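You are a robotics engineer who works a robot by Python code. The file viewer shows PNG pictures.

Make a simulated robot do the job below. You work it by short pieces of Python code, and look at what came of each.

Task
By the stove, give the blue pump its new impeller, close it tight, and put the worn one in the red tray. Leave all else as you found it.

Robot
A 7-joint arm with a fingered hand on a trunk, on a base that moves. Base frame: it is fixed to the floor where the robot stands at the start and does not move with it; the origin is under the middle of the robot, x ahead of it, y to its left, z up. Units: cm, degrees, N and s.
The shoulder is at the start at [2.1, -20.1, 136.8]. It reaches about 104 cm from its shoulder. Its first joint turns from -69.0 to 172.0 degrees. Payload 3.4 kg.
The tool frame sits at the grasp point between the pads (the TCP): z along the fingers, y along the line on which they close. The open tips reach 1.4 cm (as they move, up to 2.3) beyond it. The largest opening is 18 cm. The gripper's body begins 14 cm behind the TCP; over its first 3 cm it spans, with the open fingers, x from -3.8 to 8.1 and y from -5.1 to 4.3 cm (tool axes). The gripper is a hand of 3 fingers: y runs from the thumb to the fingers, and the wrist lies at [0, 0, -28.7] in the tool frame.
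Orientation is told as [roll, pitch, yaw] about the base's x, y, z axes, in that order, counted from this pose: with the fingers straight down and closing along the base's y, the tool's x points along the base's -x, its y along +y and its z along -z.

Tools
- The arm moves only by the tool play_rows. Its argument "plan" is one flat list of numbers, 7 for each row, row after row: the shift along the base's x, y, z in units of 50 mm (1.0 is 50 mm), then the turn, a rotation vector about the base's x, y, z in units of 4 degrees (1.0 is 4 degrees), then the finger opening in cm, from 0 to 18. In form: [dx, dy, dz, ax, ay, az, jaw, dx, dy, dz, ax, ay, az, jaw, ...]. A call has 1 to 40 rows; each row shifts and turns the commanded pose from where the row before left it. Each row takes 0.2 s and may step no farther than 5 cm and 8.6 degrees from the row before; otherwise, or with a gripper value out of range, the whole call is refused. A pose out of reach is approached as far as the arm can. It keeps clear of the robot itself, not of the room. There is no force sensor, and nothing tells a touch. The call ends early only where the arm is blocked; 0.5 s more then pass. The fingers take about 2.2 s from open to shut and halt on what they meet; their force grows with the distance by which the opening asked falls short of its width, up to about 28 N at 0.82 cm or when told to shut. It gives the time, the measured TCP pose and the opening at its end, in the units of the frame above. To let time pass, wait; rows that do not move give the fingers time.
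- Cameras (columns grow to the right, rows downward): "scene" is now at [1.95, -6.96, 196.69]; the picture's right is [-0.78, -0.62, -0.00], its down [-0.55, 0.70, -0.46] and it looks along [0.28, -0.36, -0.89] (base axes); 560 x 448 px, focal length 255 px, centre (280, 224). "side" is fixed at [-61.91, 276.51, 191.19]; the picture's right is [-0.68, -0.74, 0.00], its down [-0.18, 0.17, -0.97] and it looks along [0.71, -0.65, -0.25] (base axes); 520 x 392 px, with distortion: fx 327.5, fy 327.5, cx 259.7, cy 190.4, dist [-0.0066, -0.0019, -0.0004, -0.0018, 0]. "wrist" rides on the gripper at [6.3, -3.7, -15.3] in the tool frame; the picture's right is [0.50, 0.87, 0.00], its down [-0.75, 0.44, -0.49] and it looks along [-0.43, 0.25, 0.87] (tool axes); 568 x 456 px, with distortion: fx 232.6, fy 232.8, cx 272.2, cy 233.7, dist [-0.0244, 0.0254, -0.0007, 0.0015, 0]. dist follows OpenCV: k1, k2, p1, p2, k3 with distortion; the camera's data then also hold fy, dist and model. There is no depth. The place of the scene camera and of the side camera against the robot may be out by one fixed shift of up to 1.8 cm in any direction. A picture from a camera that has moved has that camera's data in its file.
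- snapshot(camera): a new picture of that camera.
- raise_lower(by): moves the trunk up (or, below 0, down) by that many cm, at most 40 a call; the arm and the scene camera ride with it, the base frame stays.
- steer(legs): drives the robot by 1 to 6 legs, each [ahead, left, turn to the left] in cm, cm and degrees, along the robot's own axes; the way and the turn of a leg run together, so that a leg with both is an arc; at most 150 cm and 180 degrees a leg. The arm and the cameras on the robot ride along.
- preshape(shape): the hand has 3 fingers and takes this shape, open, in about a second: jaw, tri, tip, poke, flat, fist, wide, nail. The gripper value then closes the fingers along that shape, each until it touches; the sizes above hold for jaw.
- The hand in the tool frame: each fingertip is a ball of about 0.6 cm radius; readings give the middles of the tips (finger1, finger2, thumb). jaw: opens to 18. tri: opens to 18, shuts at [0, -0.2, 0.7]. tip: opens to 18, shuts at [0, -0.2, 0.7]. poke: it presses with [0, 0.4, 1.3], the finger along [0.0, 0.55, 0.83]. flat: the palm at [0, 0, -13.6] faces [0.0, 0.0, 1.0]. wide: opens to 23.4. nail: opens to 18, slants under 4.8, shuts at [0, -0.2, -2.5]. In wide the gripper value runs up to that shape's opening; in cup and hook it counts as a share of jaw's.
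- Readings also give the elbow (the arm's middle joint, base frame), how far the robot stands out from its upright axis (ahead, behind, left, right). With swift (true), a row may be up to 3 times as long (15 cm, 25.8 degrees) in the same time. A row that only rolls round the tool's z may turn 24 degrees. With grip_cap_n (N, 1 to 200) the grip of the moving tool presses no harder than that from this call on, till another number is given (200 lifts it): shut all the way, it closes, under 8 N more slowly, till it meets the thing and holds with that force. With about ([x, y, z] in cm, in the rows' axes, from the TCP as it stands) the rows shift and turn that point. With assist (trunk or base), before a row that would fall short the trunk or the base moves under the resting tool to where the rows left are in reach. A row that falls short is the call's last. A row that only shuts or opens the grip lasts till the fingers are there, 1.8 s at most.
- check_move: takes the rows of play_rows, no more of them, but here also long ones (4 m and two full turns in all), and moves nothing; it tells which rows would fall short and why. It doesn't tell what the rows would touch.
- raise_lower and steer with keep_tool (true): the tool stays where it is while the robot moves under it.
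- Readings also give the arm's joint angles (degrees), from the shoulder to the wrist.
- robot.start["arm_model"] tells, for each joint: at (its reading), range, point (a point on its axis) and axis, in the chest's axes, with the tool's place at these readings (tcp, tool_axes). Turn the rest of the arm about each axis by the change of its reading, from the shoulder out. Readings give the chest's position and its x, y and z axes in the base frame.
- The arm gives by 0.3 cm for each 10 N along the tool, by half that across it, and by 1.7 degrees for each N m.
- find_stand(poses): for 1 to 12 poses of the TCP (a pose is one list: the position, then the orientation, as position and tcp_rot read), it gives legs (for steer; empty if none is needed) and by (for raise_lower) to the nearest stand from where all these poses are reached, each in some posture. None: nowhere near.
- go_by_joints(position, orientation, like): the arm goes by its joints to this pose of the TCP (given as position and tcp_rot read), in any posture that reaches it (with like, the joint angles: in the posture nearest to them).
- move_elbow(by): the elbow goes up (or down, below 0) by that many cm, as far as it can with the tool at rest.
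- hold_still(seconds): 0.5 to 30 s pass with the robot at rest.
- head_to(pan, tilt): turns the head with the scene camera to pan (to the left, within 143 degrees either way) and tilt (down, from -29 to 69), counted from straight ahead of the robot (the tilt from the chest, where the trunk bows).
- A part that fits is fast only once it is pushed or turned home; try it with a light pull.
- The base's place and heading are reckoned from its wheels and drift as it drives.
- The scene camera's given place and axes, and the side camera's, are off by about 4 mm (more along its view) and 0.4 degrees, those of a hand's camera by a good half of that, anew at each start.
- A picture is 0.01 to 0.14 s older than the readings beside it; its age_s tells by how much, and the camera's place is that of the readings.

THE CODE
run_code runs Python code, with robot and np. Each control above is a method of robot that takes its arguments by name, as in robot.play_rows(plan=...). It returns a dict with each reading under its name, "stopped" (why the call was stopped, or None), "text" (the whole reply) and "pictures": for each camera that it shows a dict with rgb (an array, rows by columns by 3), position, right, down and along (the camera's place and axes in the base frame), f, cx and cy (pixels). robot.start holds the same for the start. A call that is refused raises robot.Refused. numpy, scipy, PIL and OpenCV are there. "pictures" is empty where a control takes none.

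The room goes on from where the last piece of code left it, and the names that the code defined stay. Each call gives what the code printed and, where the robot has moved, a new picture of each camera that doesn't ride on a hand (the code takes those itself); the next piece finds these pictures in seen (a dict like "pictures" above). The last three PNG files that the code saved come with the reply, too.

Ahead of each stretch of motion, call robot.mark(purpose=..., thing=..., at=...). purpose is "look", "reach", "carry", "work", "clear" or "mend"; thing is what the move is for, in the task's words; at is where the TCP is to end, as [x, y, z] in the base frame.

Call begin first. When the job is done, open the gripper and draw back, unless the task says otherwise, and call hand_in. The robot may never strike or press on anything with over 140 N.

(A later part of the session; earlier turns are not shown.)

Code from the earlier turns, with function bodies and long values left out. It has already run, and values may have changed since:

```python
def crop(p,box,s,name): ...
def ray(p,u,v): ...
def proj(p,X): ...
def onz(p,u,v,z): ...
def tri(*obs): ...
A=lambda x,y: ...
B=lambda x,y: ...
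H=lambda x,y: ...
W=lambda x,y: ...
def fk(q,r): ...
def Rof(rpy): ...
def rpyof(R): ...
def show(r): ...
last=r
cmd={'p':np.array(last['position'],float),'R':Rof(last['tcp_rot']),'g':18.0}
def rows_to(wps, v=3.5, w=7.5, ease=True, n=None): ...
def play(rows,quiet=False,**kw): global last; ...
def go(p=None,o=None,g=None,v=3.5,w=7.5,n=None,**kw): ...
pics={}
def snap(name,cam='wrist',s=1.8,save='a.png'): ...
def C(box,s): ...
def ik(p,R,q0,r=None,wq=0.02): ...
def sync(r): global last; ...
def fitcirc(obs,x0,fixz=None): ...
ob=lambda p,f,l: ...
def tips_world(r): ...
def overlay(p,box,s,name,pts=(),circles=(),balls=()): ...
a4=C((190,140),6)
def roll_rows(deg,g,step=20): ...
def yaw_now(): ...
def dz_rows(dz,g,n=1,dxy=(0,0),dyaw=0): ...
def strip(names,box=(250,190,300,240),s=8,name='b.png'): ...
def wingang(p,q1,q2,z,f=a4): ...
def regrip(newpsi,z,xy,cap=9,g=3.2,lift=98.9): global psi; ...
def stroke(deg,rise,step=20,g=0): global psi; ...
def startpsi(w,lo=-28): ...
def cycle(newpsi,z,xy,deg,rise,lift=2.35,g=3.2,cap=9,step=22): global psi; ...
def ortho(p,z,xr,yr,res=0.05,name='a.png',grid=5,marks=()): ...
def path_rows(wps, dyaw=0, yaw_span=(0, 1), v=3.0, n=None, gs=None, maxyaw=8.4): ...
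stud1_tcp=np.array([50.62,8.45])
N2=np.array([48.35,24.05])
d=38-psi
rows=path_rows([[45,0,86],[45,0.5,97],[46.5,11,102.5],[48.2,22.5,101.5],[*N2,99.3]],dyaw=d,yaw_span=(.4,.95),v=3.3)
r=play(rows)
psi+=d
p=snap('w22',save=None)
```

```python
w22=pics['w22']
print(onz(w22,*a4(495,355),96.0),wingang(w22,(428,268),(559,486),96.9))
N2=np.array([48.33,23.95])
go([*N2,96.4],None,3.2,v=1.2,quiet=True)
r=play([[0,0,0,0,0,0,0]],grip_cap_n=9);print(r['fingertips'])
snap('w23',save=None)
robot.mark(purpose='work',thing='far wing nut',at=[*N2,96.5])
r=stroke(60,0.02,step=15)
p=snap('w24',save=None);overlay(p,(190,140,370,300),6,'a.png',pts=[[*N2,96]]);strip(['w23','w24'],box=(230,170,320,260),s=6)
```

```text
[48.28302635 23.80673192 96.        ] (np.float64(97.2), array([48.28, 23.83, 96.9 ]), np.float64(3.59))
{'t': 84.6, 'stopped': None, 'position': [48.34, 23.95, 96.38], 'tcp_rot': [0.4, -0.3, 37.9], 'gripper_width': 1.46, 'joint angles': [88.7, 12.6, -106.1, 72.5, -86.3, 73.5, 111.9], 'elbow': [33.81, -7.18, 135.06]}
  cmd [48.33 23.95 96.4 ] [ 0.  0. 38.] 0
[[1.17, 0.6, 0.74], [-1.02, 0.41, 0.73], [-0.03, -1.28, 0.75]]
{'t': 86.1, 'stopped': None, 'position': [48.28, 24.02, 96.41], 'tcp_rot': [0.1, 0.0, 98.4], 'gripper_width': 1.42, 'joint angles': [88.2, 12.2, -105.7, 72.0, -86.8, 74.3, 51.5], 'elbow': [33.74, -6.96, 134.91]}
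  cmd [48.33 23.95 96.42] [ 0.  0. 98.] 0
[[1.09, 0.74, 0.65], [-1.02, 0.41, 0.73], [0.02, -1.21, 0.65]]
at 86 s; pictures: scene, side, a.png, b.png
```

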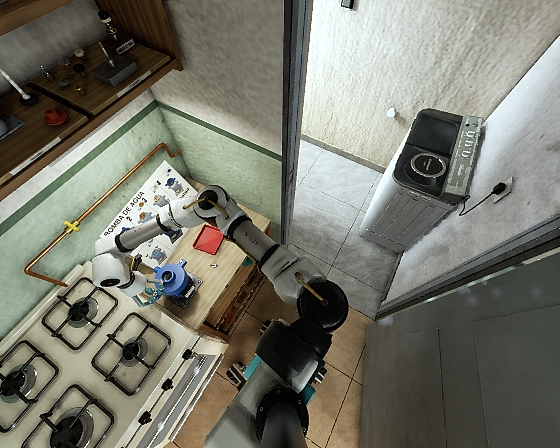

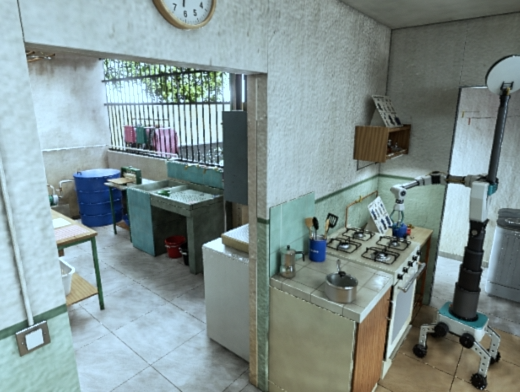

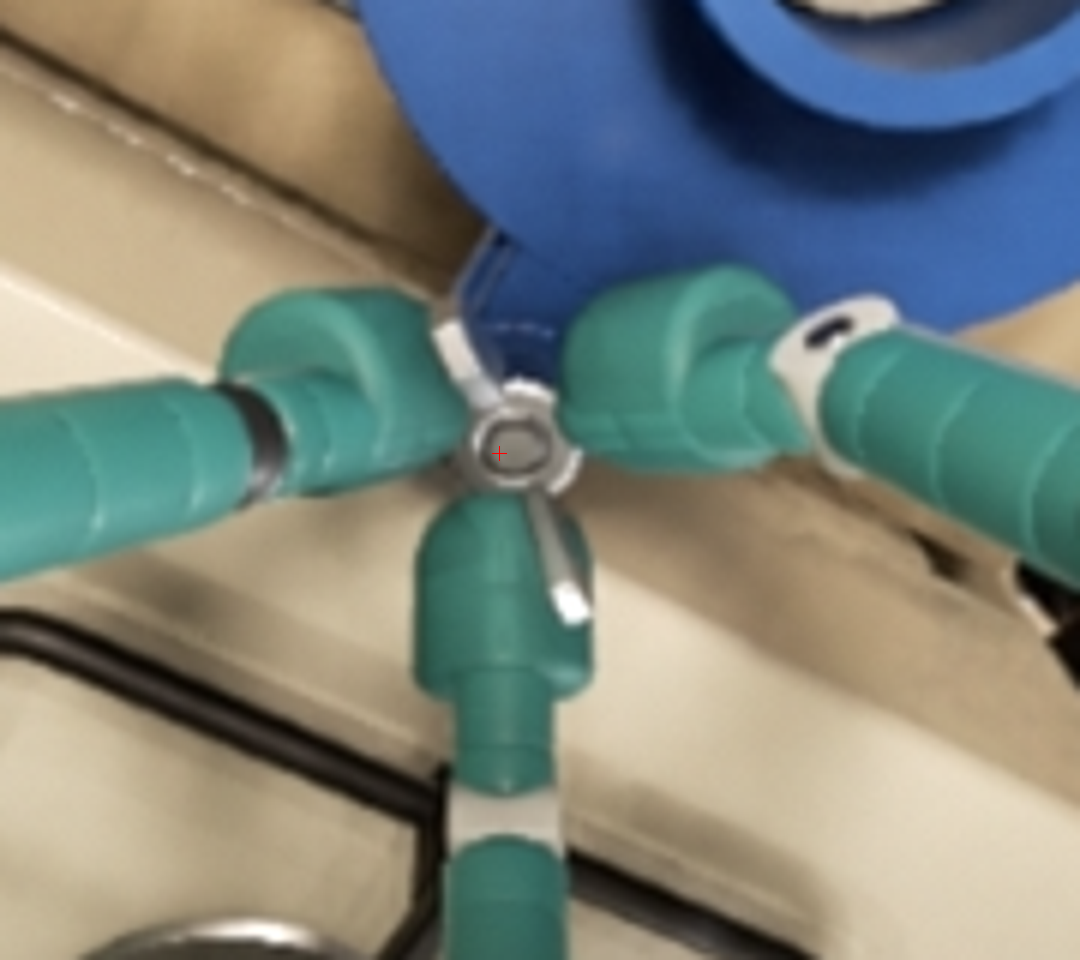

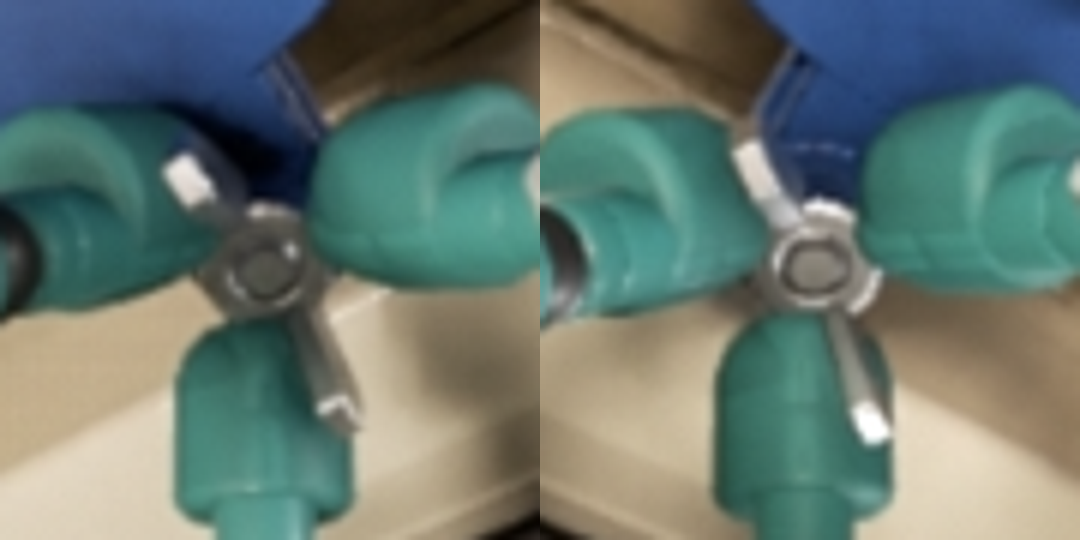

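```python
r=stroke(218,0.08,step=22)
p=snap('w25',save=None);overlay(p,(190,140,370,300),6,'a.png',pts=[[*N2,96]])
```

```text
{'t': 88.7, 'stopped': None, 'position': [48.58, 23.72, 96.48], 'tcp_rot': [0.2, -0.2, -43.8], 'gripper_width': 1.3, 'joint angles': [87.5, 12.8, -103.5, 72.7, -88.7, 75.8, -166.0], 'elbow': [33.83, -7.53, 134.41]}
  cmd [48.33 23.95 96.5 ] [  0.   0. -44.] 0
[[1.22, 0.69, 0.65], [-0.83, 0.56, 0.75], [0.02, -1.21, 0.65]]
at 89 s; pictures: scene, side, a.png
```

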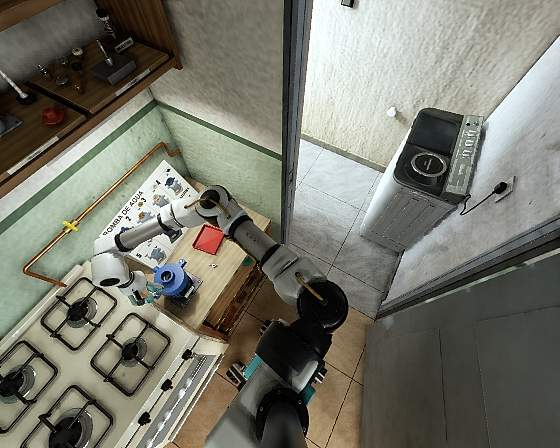

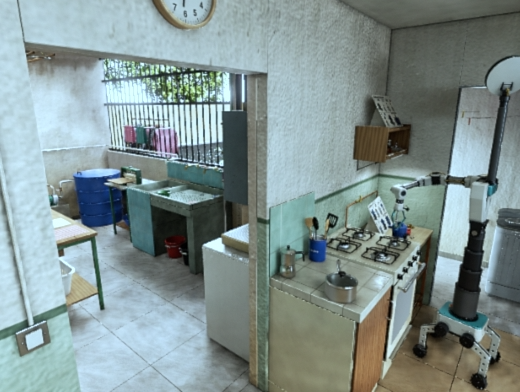

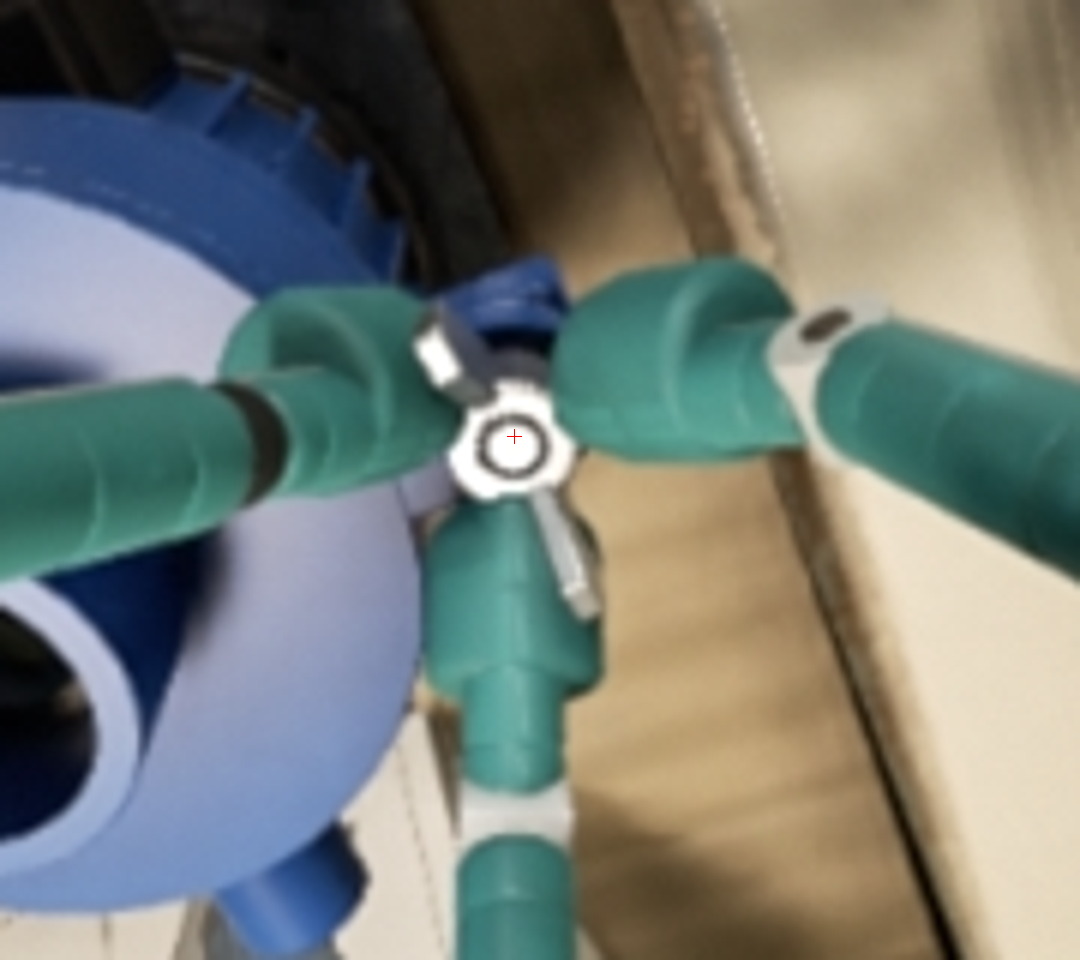

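```python
wa=wingang(pics['w25'],(438,356),(577,590),97.0);print(wa)
N2=np.array([48.4,23.88])
ks=[]
for i in range(3):
    ks.append(cycle(13,96.5+.09*i,N2,303,.15,step=23.5))
strip(ks,box=(240,180,310,250),s=6)
```

```text
(np.float64(14.7), array([48.4 , 23.88, 97.  ]), np.float64(3.48))
s31 t 98.6 grip [48.26, 23.79, 96.64] 1.33 end [48.38, 23.94, 96.68] 1.46 cmd [48.4  23.88 96.65] J7 -166.1 [0.3, 0.1, -43.7] [[1.0, 0.62, 0.69], [-1.1, 0.69, 0.75], [0.05, -1.23, 0.75]]
s33 t 108.3 grip [48.32, 24.01, 96.84] 1.58 end [48.33, 24.02, 96.86] 1.5 cmd [48.4  23.88 96.74] J7 -166.0 [0.3, 0.1, -43.9] [[1.0, 0.57, 0.7], [-1.04, 0.42, 0.68], [0.03, -1.29, 0.63]]
s35 t 118.0 grip [48.46, 23.87, 96.6] 1.53 end [48.48, 23.95, 96.7] 1.42 cmd [48.4  23.88 96.83] J7 -166.3 [0.1, -0.2, -43.4] [[1.18, 0.55, 0.69], [-0.92, 0.59, 0.63], [-0.03, -1.24, 0.68]]
at 118 s; pictures: scene, side, b.png
```

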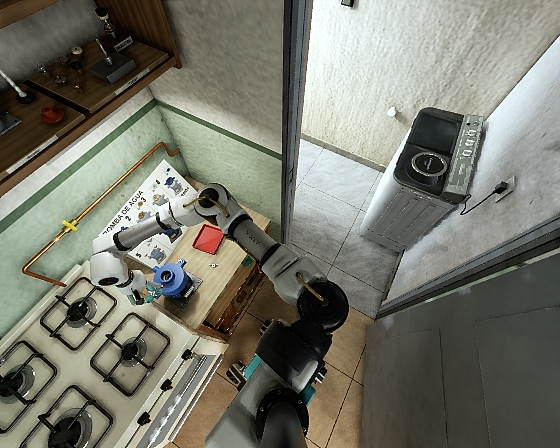

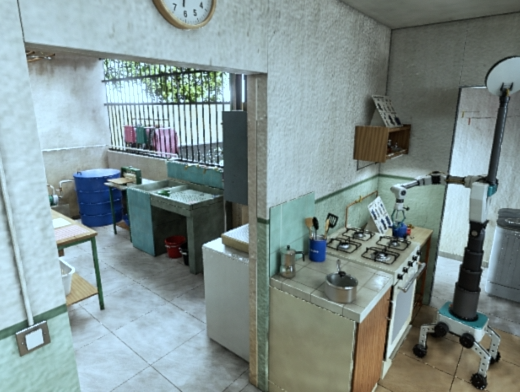

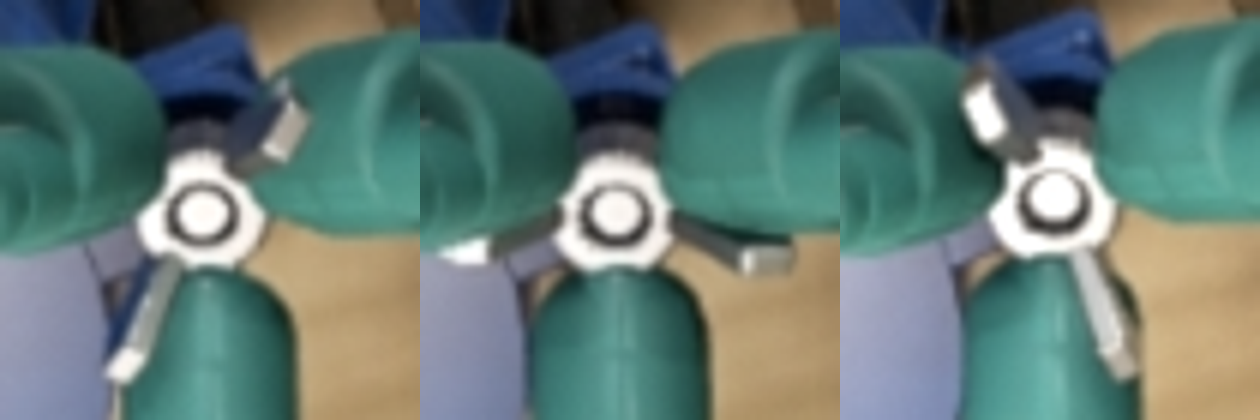

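```python
f5=C((240,180),6)
print(wingang(pics['s35'],(985-840,110),(1120-840,350),97.2,f5))
k=cycle(15,96.75,N2,303,.45,step=23.5)
r=play(dz_rows(.5,0,2));print(r['fingertips'])
p=snap('w26',save=None);strip([k,'w26'],box=(240,180,310,250),s=7)
```

```text
(np.float64(13.7), array([48.6 , 24.05, 97.2 ]), np.float64(3.54))
s37 t 128.0 grip [48.46, 23.87, 96.7] 1.45 end [48.45, 24.09, 97.1] 1.47 cmd [48.4  23.88 97.2 ] J7 -168.0 [0.2, 0.1, -41.8] [[1.14, 0.49, 0.67], [-0.88, 0.69, 0.79], [-0.01, -1.33, 0.67]]
{'t': 128.9, 'stopped': None, 'position': [48.41, 23.81, 97.63], 'tcp_rot': [0.2, 0.1, -41.9], 'gripper_width': 1.53, 'joint angles': [89.9, 13.1, -104.5, 73.5, -86.2, 75.9, -167.9], 'elbow': [33.62, -7.54, 135.16]}
  cmd [48.4  23.88 97.7 ] [  0.   0. -42.] 0
[[0.93, 0.56, 0.68], [-0.98, 0.64, 0.7], [-0.01, -1.33, 0.67]]
at 129 s; pictures: scene, side, b.png
```

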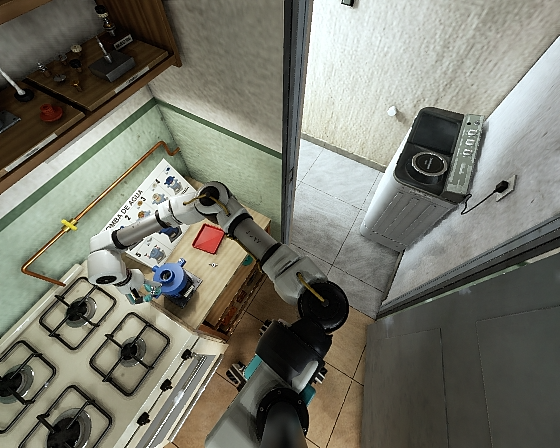

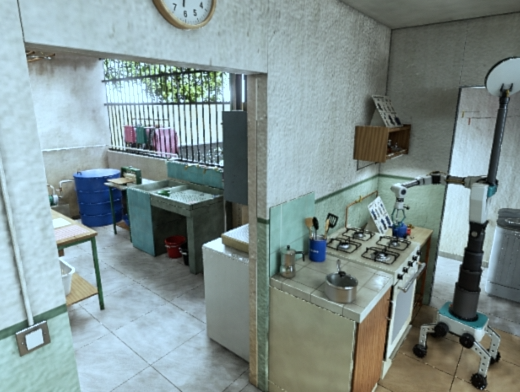

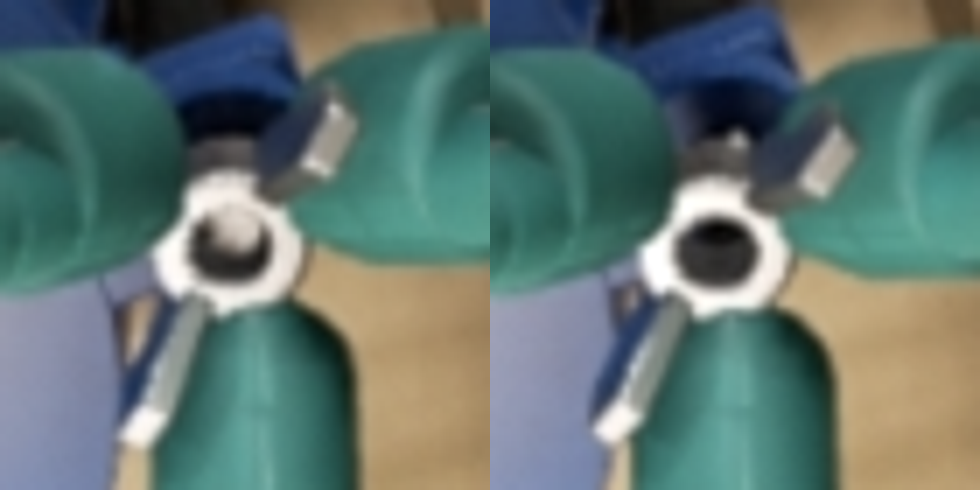

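```python
stud2_tcp=np.array([48.42,23.92])
robot.mark(purpose='carry',thing='far wing nut',at=[38.3,3.5,81.5])
d=293-psi
rows=path_rows([[48.4,23.88,100.3],[46,21,102],[39.5,7,100.5],[38.3,3.5,94],[38.3,3.5,83.2]],dyaw=d,yaw_span=(0.05,.5),v=3.2)
print(robot.check_move(plan=[float(x) for r_ in rows for x in r_])['text'])
play(rows+dz_rows(-1.2,0,1)+dz_rows(-.55,0,2));psi+=d
p=snap('w27',save=None);overlay(p,(140,90,420,350),4,'a.png');strip(['w26','w27'],box=(240,180,310,250),s=7)
```

```text
every row is in reach
fingertips at the last pose, as now bent (base frame): [[38.5, 4.6, 82.4], [39.3, 2.8, 82.4], [37.1, 3.0, 82.5]]
{'t': 132.7, 'stopped': None, 'position': [38.24, 3.4, 81.49], 'tcp_rot': [0.1, -0.1, -66.6], 'gripper_width': 1.35, 'joint angles': [78.0, 39.6, -113.7, 94.5, -103.9, 60.1, -142.4], 'elbow': [26.33, -24.1, 129.17]}
  cmd [38.3   3.5  81.45] [  0.   0. -67.] 0
at 133 s; pictures: scene, side, a.png, b.png
```

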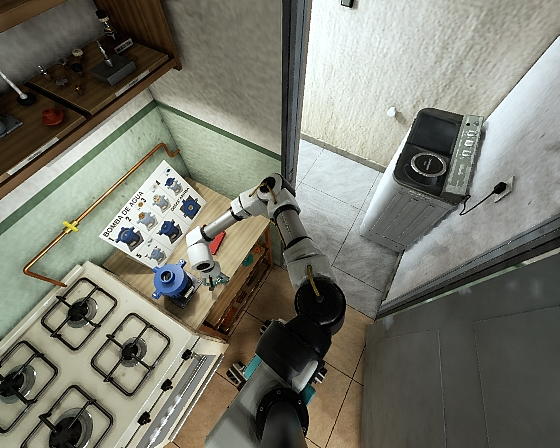

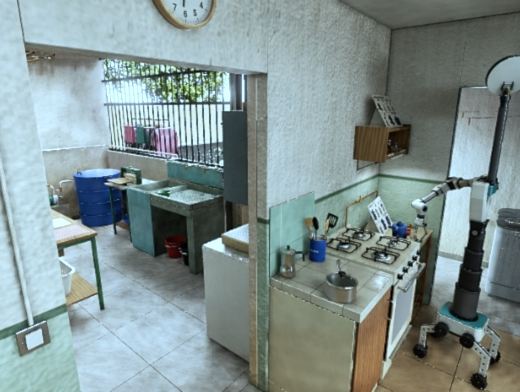

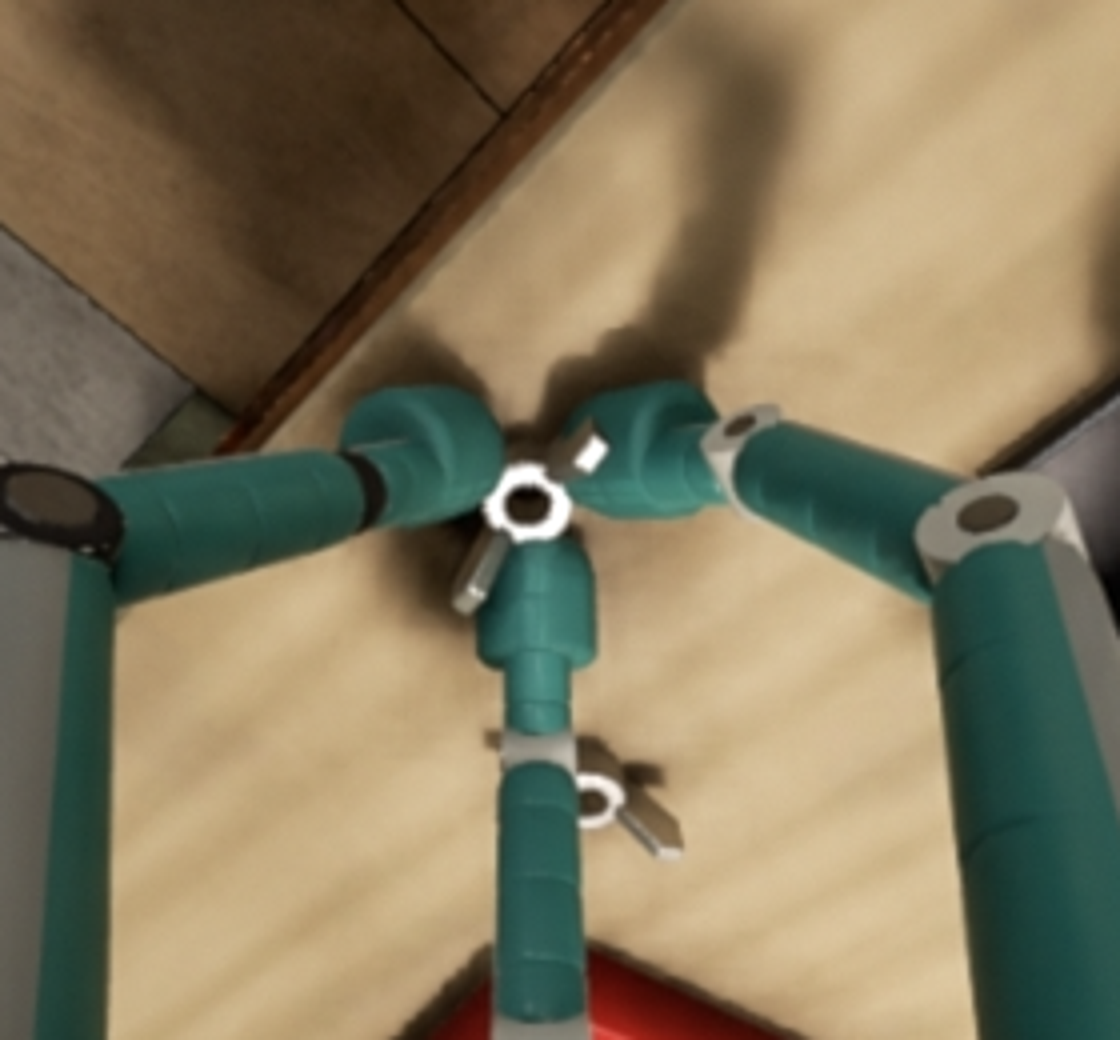

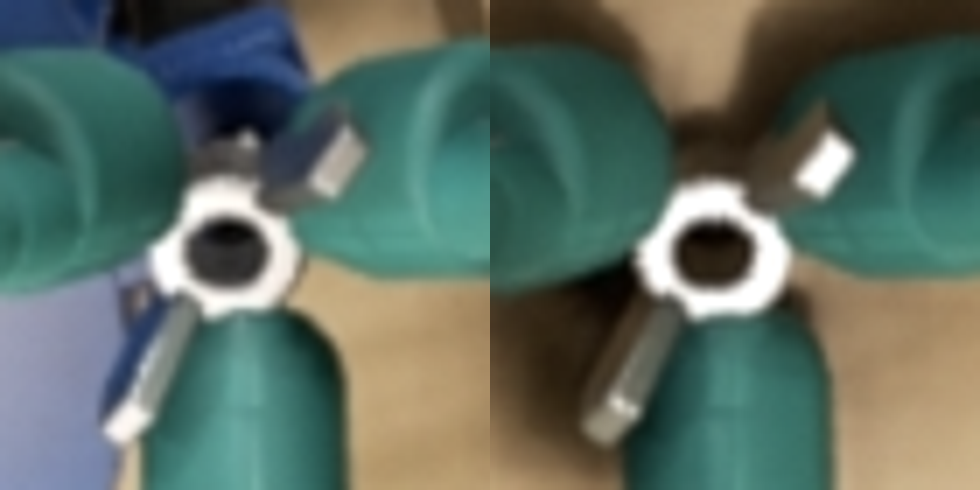

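```python
robot.mark(purpose='clear',thing='far wing nut',at=[38.3,3.5,86])
play([[0,0,0,0,0,0,3.2]],quiet=True)
snap('w28',save=None)
nut2_rest=dict(p=cmd['p'].copy(),psi=psi)
PC=np.array([49.52,16.2])
robot.mark(purpose='reach',thing='pump cover',at=[*PC,96.7])
d=278-psi
rows=path_rows([[38.3,3.5,86],[38.8,4,96],[43,9,102],[48.8,15.4,102.3],[*PC,100.5]],dyaw=d,yaw_span=(.4,.95),v=3.3,gs=([0,.45,.9,1],[3.2,3.2,7.5,7.5]))
r=play(rows);psi+=d
p=snap('w29',save=None);overlay(p,(140,70,420,330),4,'a.png',circles=[([*PC,97.6],2.6),([*PC,94.6],6)],pts=[[*stud1_tcp,96],[*stud2_tcp,96]]);strip(['w27','w28'],box=(230,170,320,260),s=6)
```

```text
{'t': 137.5, 'stopped': None, 'position': [49.65, 16.04, 100.43], 'tcp_rot': [0.0, 0.0, -81.5], 'gripper_width': 7.43, 'joint angles': [92.2, 22.9, -104.3, 78.8, -85.7, 77.2, -133.1], 'elbow': [32.13, -14.15, 137.21]}
  cmd [ 49.52  16.2  100.5 ] [  0.   0. -82.] 7.5
at 138 s; pictures: scene, side, a.png, b.png
```

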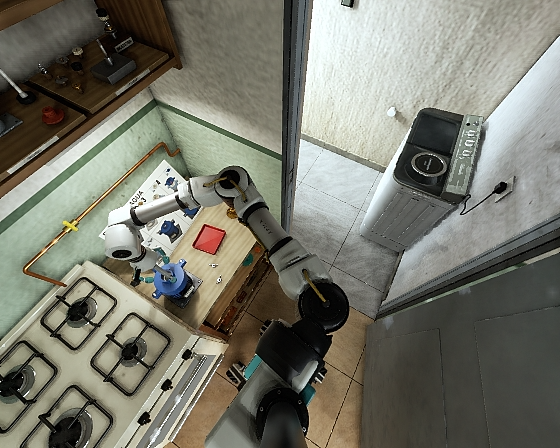

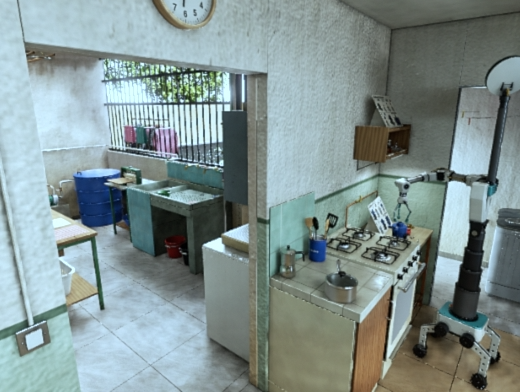

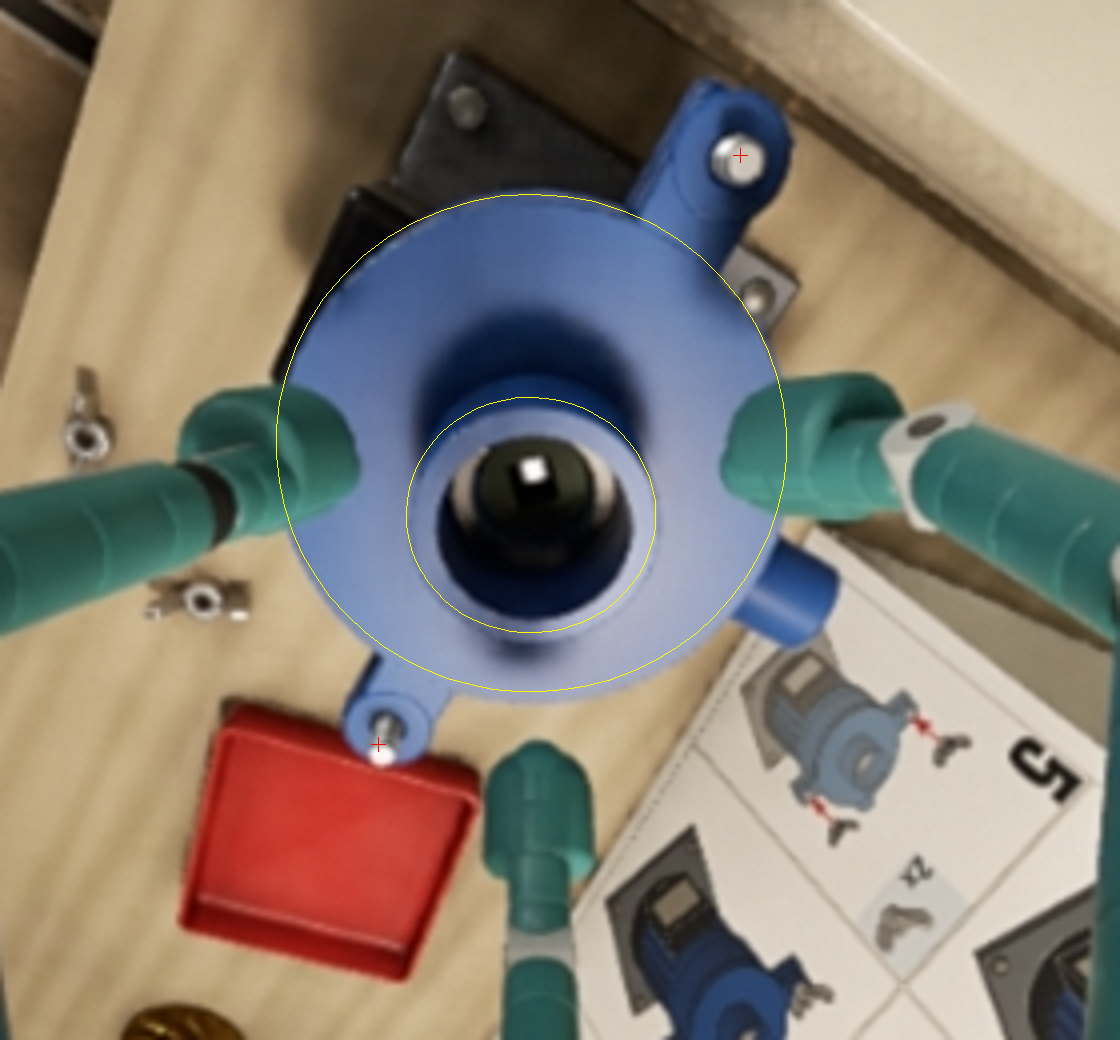

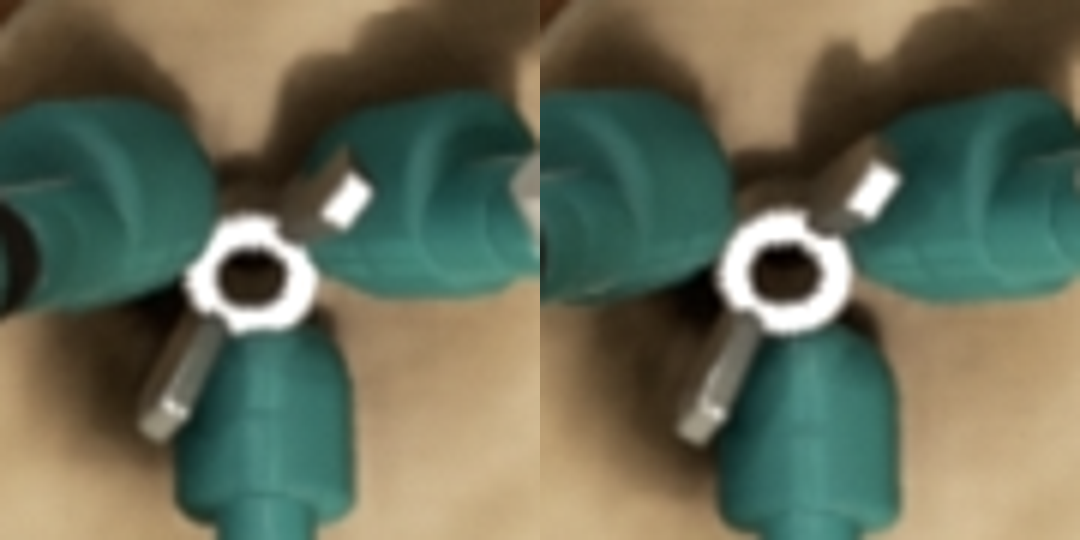

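```python
go([49.54,16.16,96.6],None,7.0,v=1.5,quiet=True)
r=play([[0,0,0,0,0,0,0],[0,0,0,0,0,0,0]],grip_cap_n=20);print(r['fingertips'])
cover_grip=dict(p=cmd['p'].copy(),psi=psi,r=r)
p=snap('c0',save=None);overlay(p,(140,70,420,330),4,'a.png',pts=[[*stud1_tcp,96],[*stud2_tcp,96]])
```

```text
{'t': 140.8, 'stopped': None, 'position': [49.47, 16.22, 96.45], 'tcp_rot': [0.1, 0.0, -81.6], 'gripper_width': 4.7, 'joint angles': [88.5, 21.9, -105.8, 77.1, -88.2, 73.6, -133.1], 'elbow': [32.33, -13.42, 135.59]}
  cmd [49.54 16.16 96.6 ] [  0.   0. -82.] 0
[[2.39, 1.46, 0.69], [-2.67, 1.55, 0.79], [0.04, -2.89, 0.66]]
at 141 s; pictures: scene, side, a.png
```

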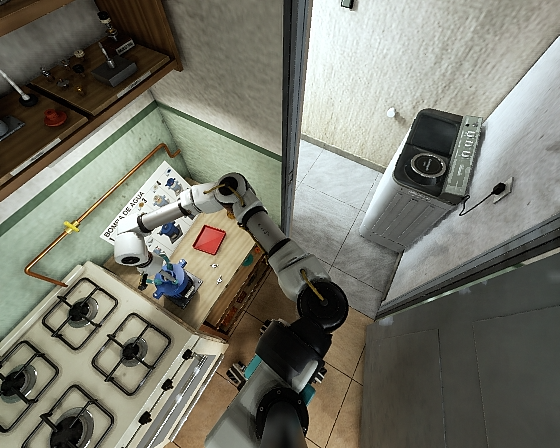

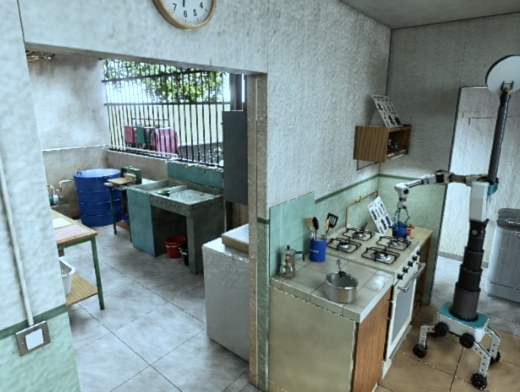

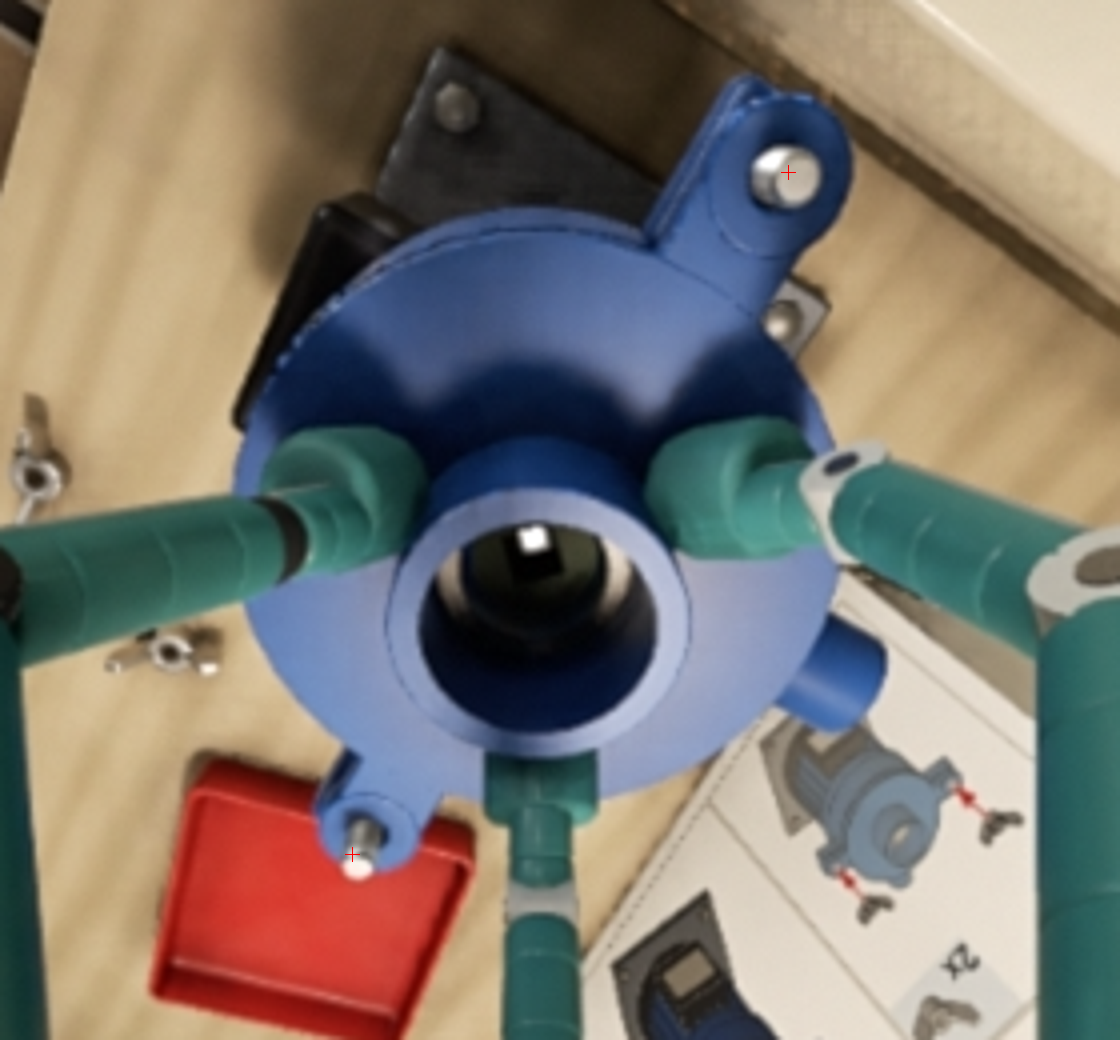

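```python
robot.mark(purpose='carry',thing='pump cover',at=[45.5,-22.5,82.5])
r=play(dz_rows(1.0,0,3)+dz_rows(1.6,0,2));print(r['fingertips'])
p=snap('c1',save=None);overlay(p,(140,70,420,330),4,'a.png',pts=[[*stud1_tcp,96],[*stud2_tcp,96]])
crop(seen['scene'] if 0 else r['pictures'].get('scene',seen['scene']),(130,230,230,320),8,'b.png')
```

```text
{'t': 143.0, 'stopped': None, 'position': [49.53, 16.26, 99.14], 'tcp_rot': [0.1, 0.0, -81.5], 'gripper_width': 4.7, 'joint angles': [90.5, 22.6, -104.7, 78.4, -87.0, 75.8, -133.0], 'elbow': [32.13, -13.79, 136.88]}
  cmd [49.54 16.16 99.2 ] [  0.   0. -82.] 0
[[2.39, 1.46, 0.69], [-2.67, 1.55, 0.79], [0.07, -2.9, 0.69]]
at 143 s; pictures: scene, side, a.png, b.png
```

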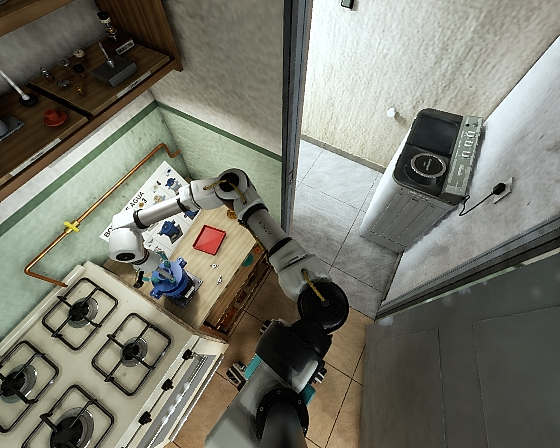

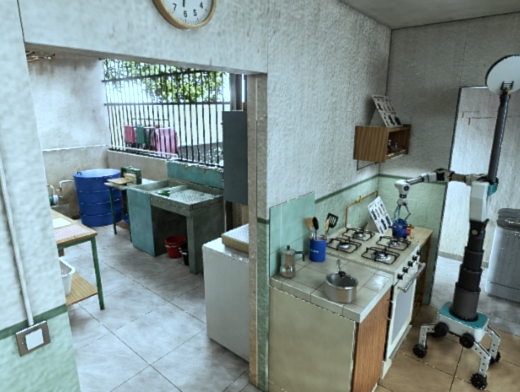

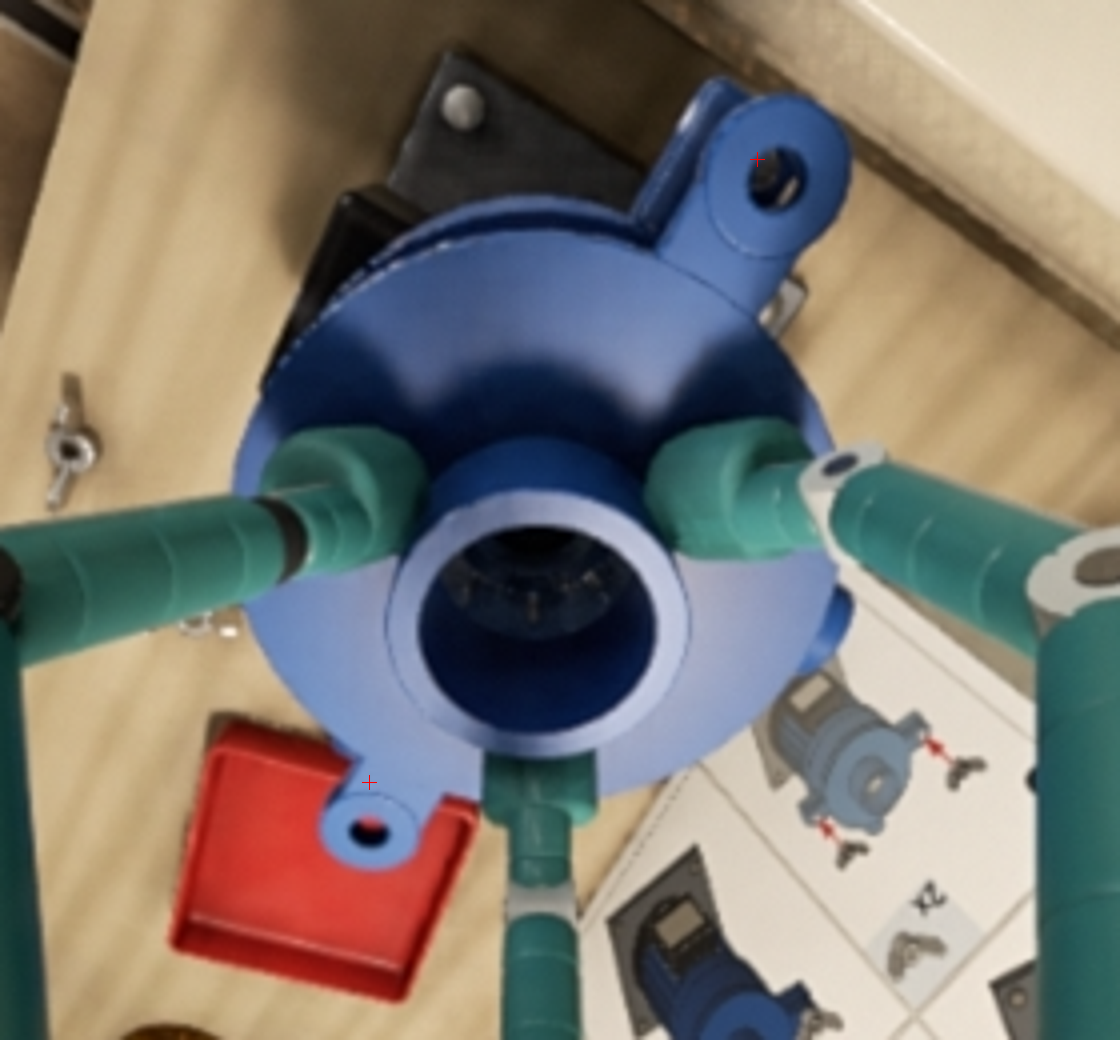

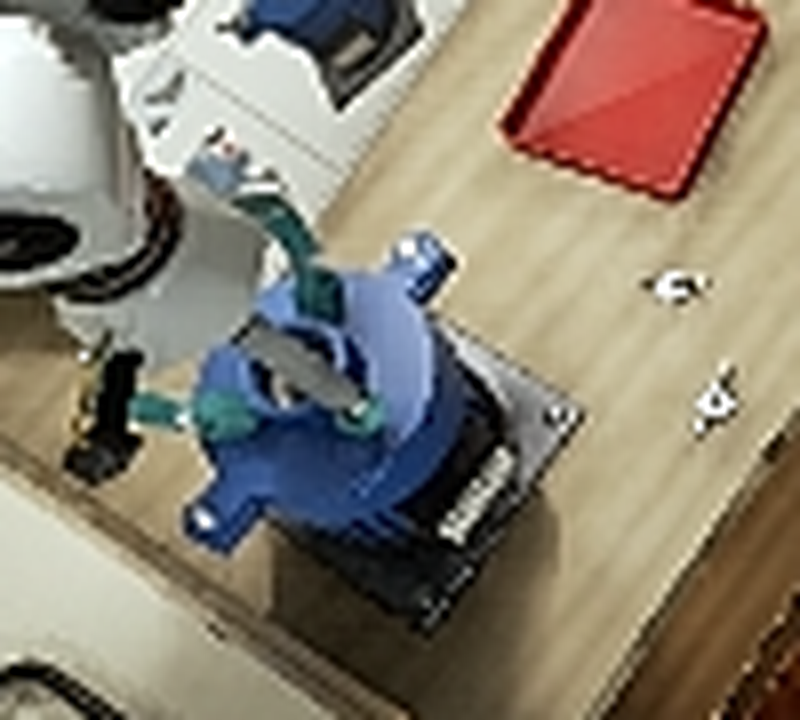

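```python
CR=np.array([45.6,-22.6])
d=245-psi
rows=path_rows([[49.54,16.0,102.3],[48.5,6,103],[46.3,-12,98],[45.6,-21.5,91],[*CR,86]],dyaw=d,yaw_span=(.25,.9),v=3.2)
r=play(rows);psi+=d;print(r['fingertips'])
p=snap('c2',save='a.png')
```

```text
{'t': 147.9, 'stopped': None, 'position': [45.56, -22.63, 85.9], 'tcp_rot': [0.2, -0.2, -114.6], 'gripper_width': 4.7, 'joint angles': [79.0, 60.8, -108.9, 76.9, -89.7, 60.9, -138.2], 'elbow': [16.49, -33.88, 132.19]}
  cmd [ 45.6 -22.6  86. ] [   0.    0. -115.] 0.0
[[2.36, 1.42, 0.64], [-2.67, 1.55, 0.79], [0.01, -2.9, 0.67]]
at 148 s; pictures: scene, side, a.png
```

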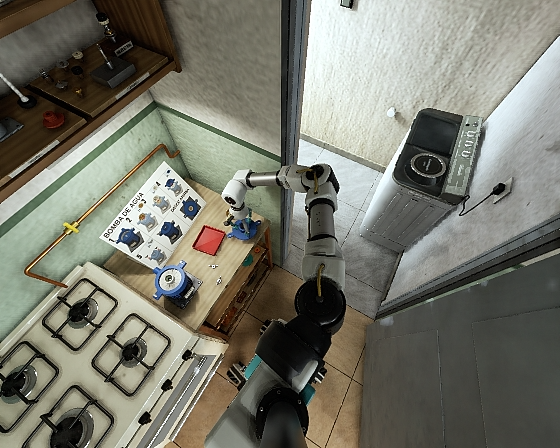

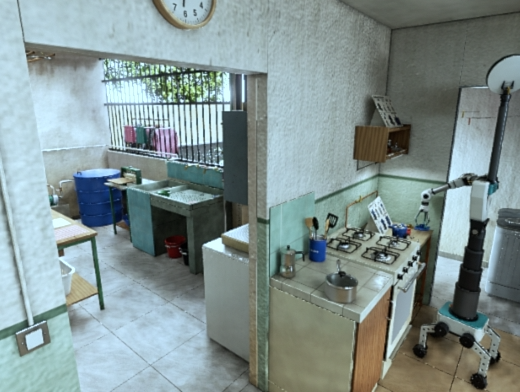

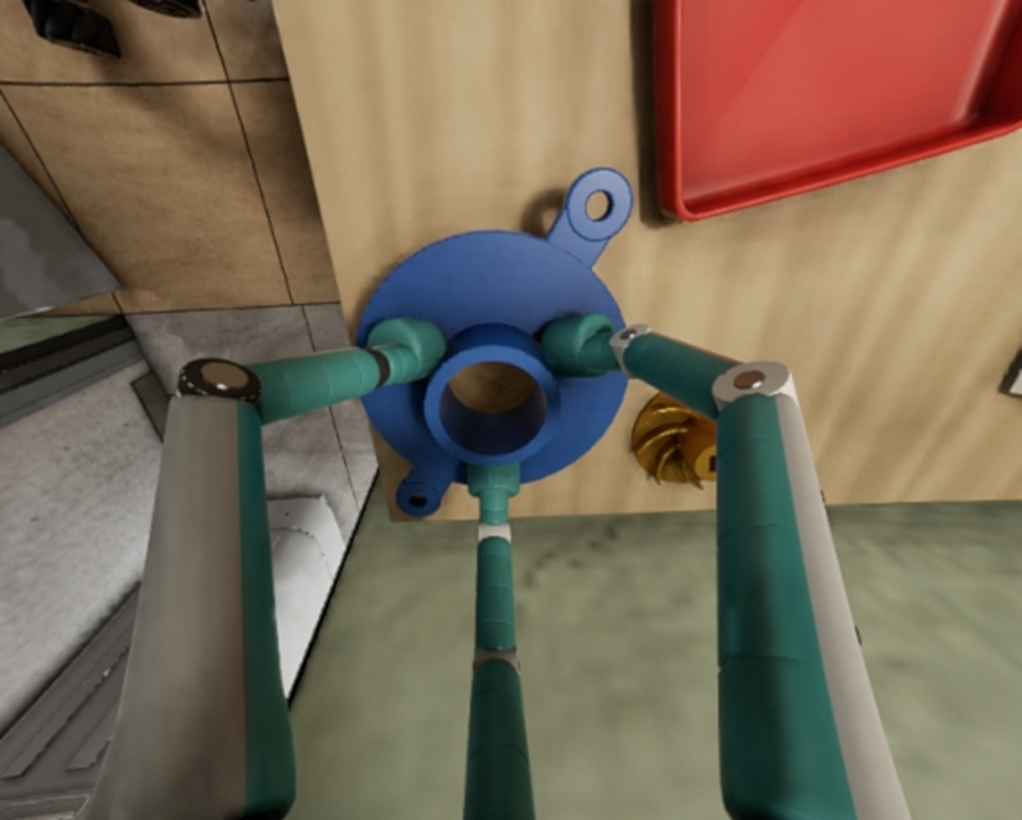

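```python
r=play(dz_rows(-2.2,0,2)+dz_rows(-1.15,0,3));print(r['fingertips'])
p=snap('c3',save=None);overlay(p,(140,70,420,330),4,'a.png')
```

```text
{'t': 149.2, 'stopped': None, 'position': [45.51, -22.48, 83.07], 'tcp_rot': [0.3, -0.2, -114.7], 'gripper_width': 4.71, 'joint angles': [76.5, 59.3, -108.7, 74.5, -89.5, 58.7, -138.9], 'elbow': [16.78, -33.45, 130.52]}
  cmd [ 45.6  -22.6   82.65] [   0.    0. -115.] 0
[[2.36, 1.42, 0.64], [-2.67, 1.55, 0.79], [0.01, -2.9, 0.67]]
at 149 s; pictures: scene, side, a.png
```

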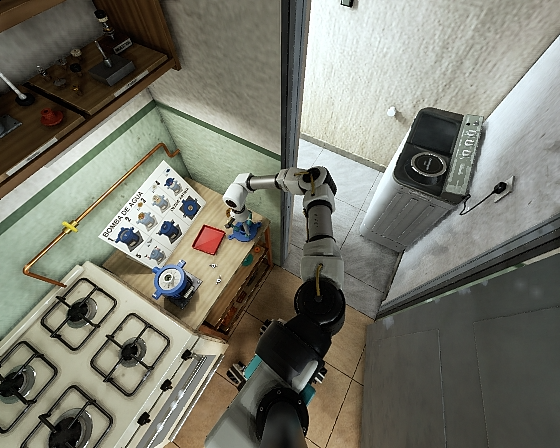

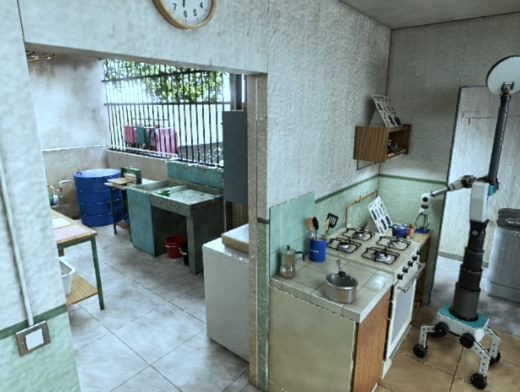

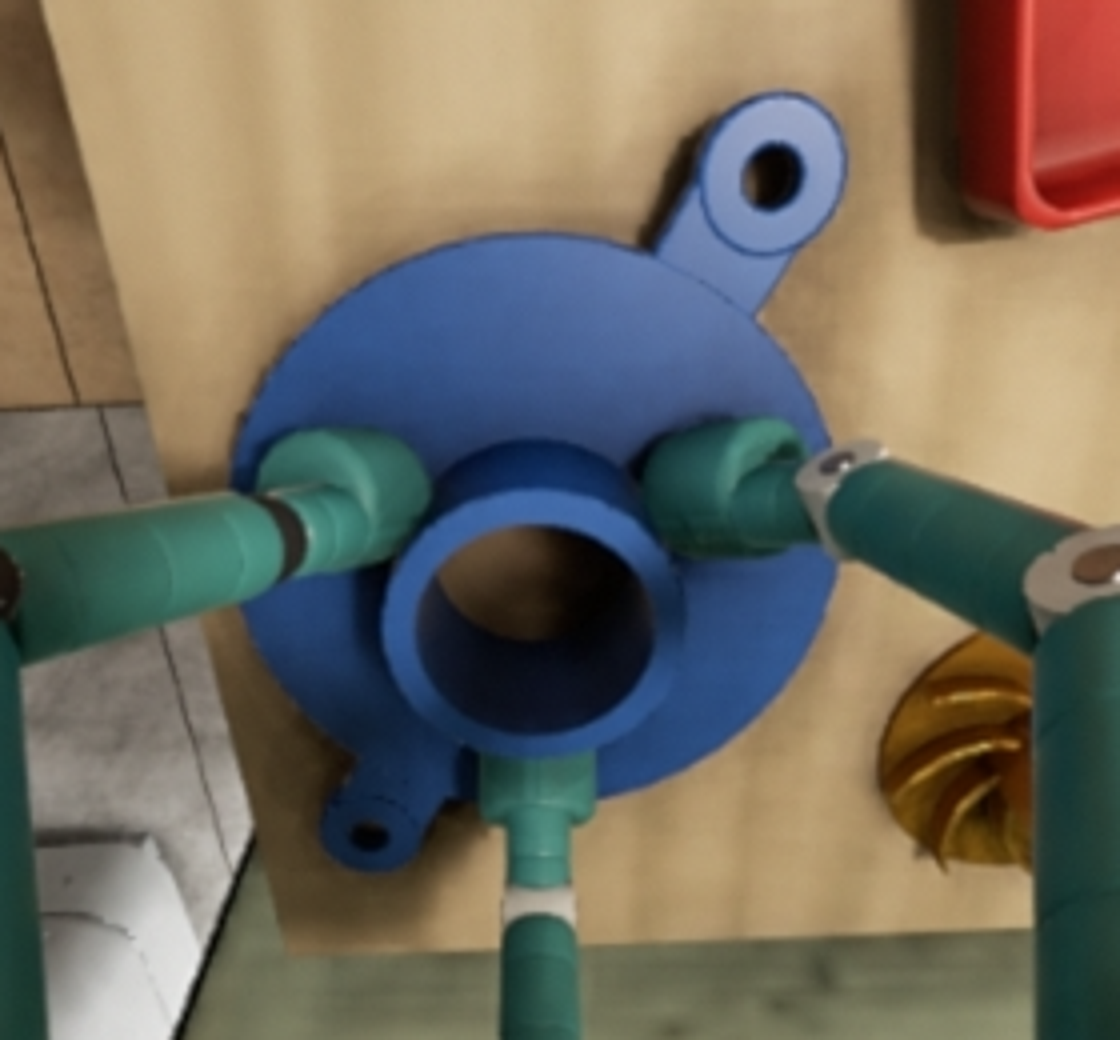

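```python
robot.mark(purpose='clear',thing='pump cover',at=[*CR,89])
play(dz_rows(.4,0,1)+[[0,0,0,0,0,0,7.0]],quiet=True);print(last['gripper_width'],last['position'])
cover_rest=dict(p=cmd['p'].copy(),psi=psi)
robot.mark(purpose='reach',thing='diffuser in the pump',at=[*PC,95])
d=258-psi
rows=path_rows([[*CR,87.5],[46,-17,95],[48.5,4,101],[49.5,15,101.3],[*PC,100]],dyaw=d,yaw_span=(.2,.9),v=3.6)
r=play(rows);psi+=d
p=snap('d0',save=None);overlay(p,(170,90,390,300),5,'a.png',pts=[[*stud1_tcp,96],[*stud2_tcp,96]]);crop(p,(0,0,568,456),1.8,'b.png')
```

```text
6.99 [45.62, -22.48, 82.93]
{'t': 154.5, 'stopped': None, 'position': [49.4, 16.11, 99.86], 'tcp_rot': [0.1, 0.2, -101.8], 'gripper_width': 7.04, 'joint angles': [89.6, 23.2, -101.9, 78.9, -88.4, 78.0, -112.5], 'elbow': [32.31, -14.2, 135.99]}
  cmd [ 49.52  16.2  100.  ] [   0.    0. -102.] 7.0
at 154 s; pictures: scene, side, a.png, b.png
```

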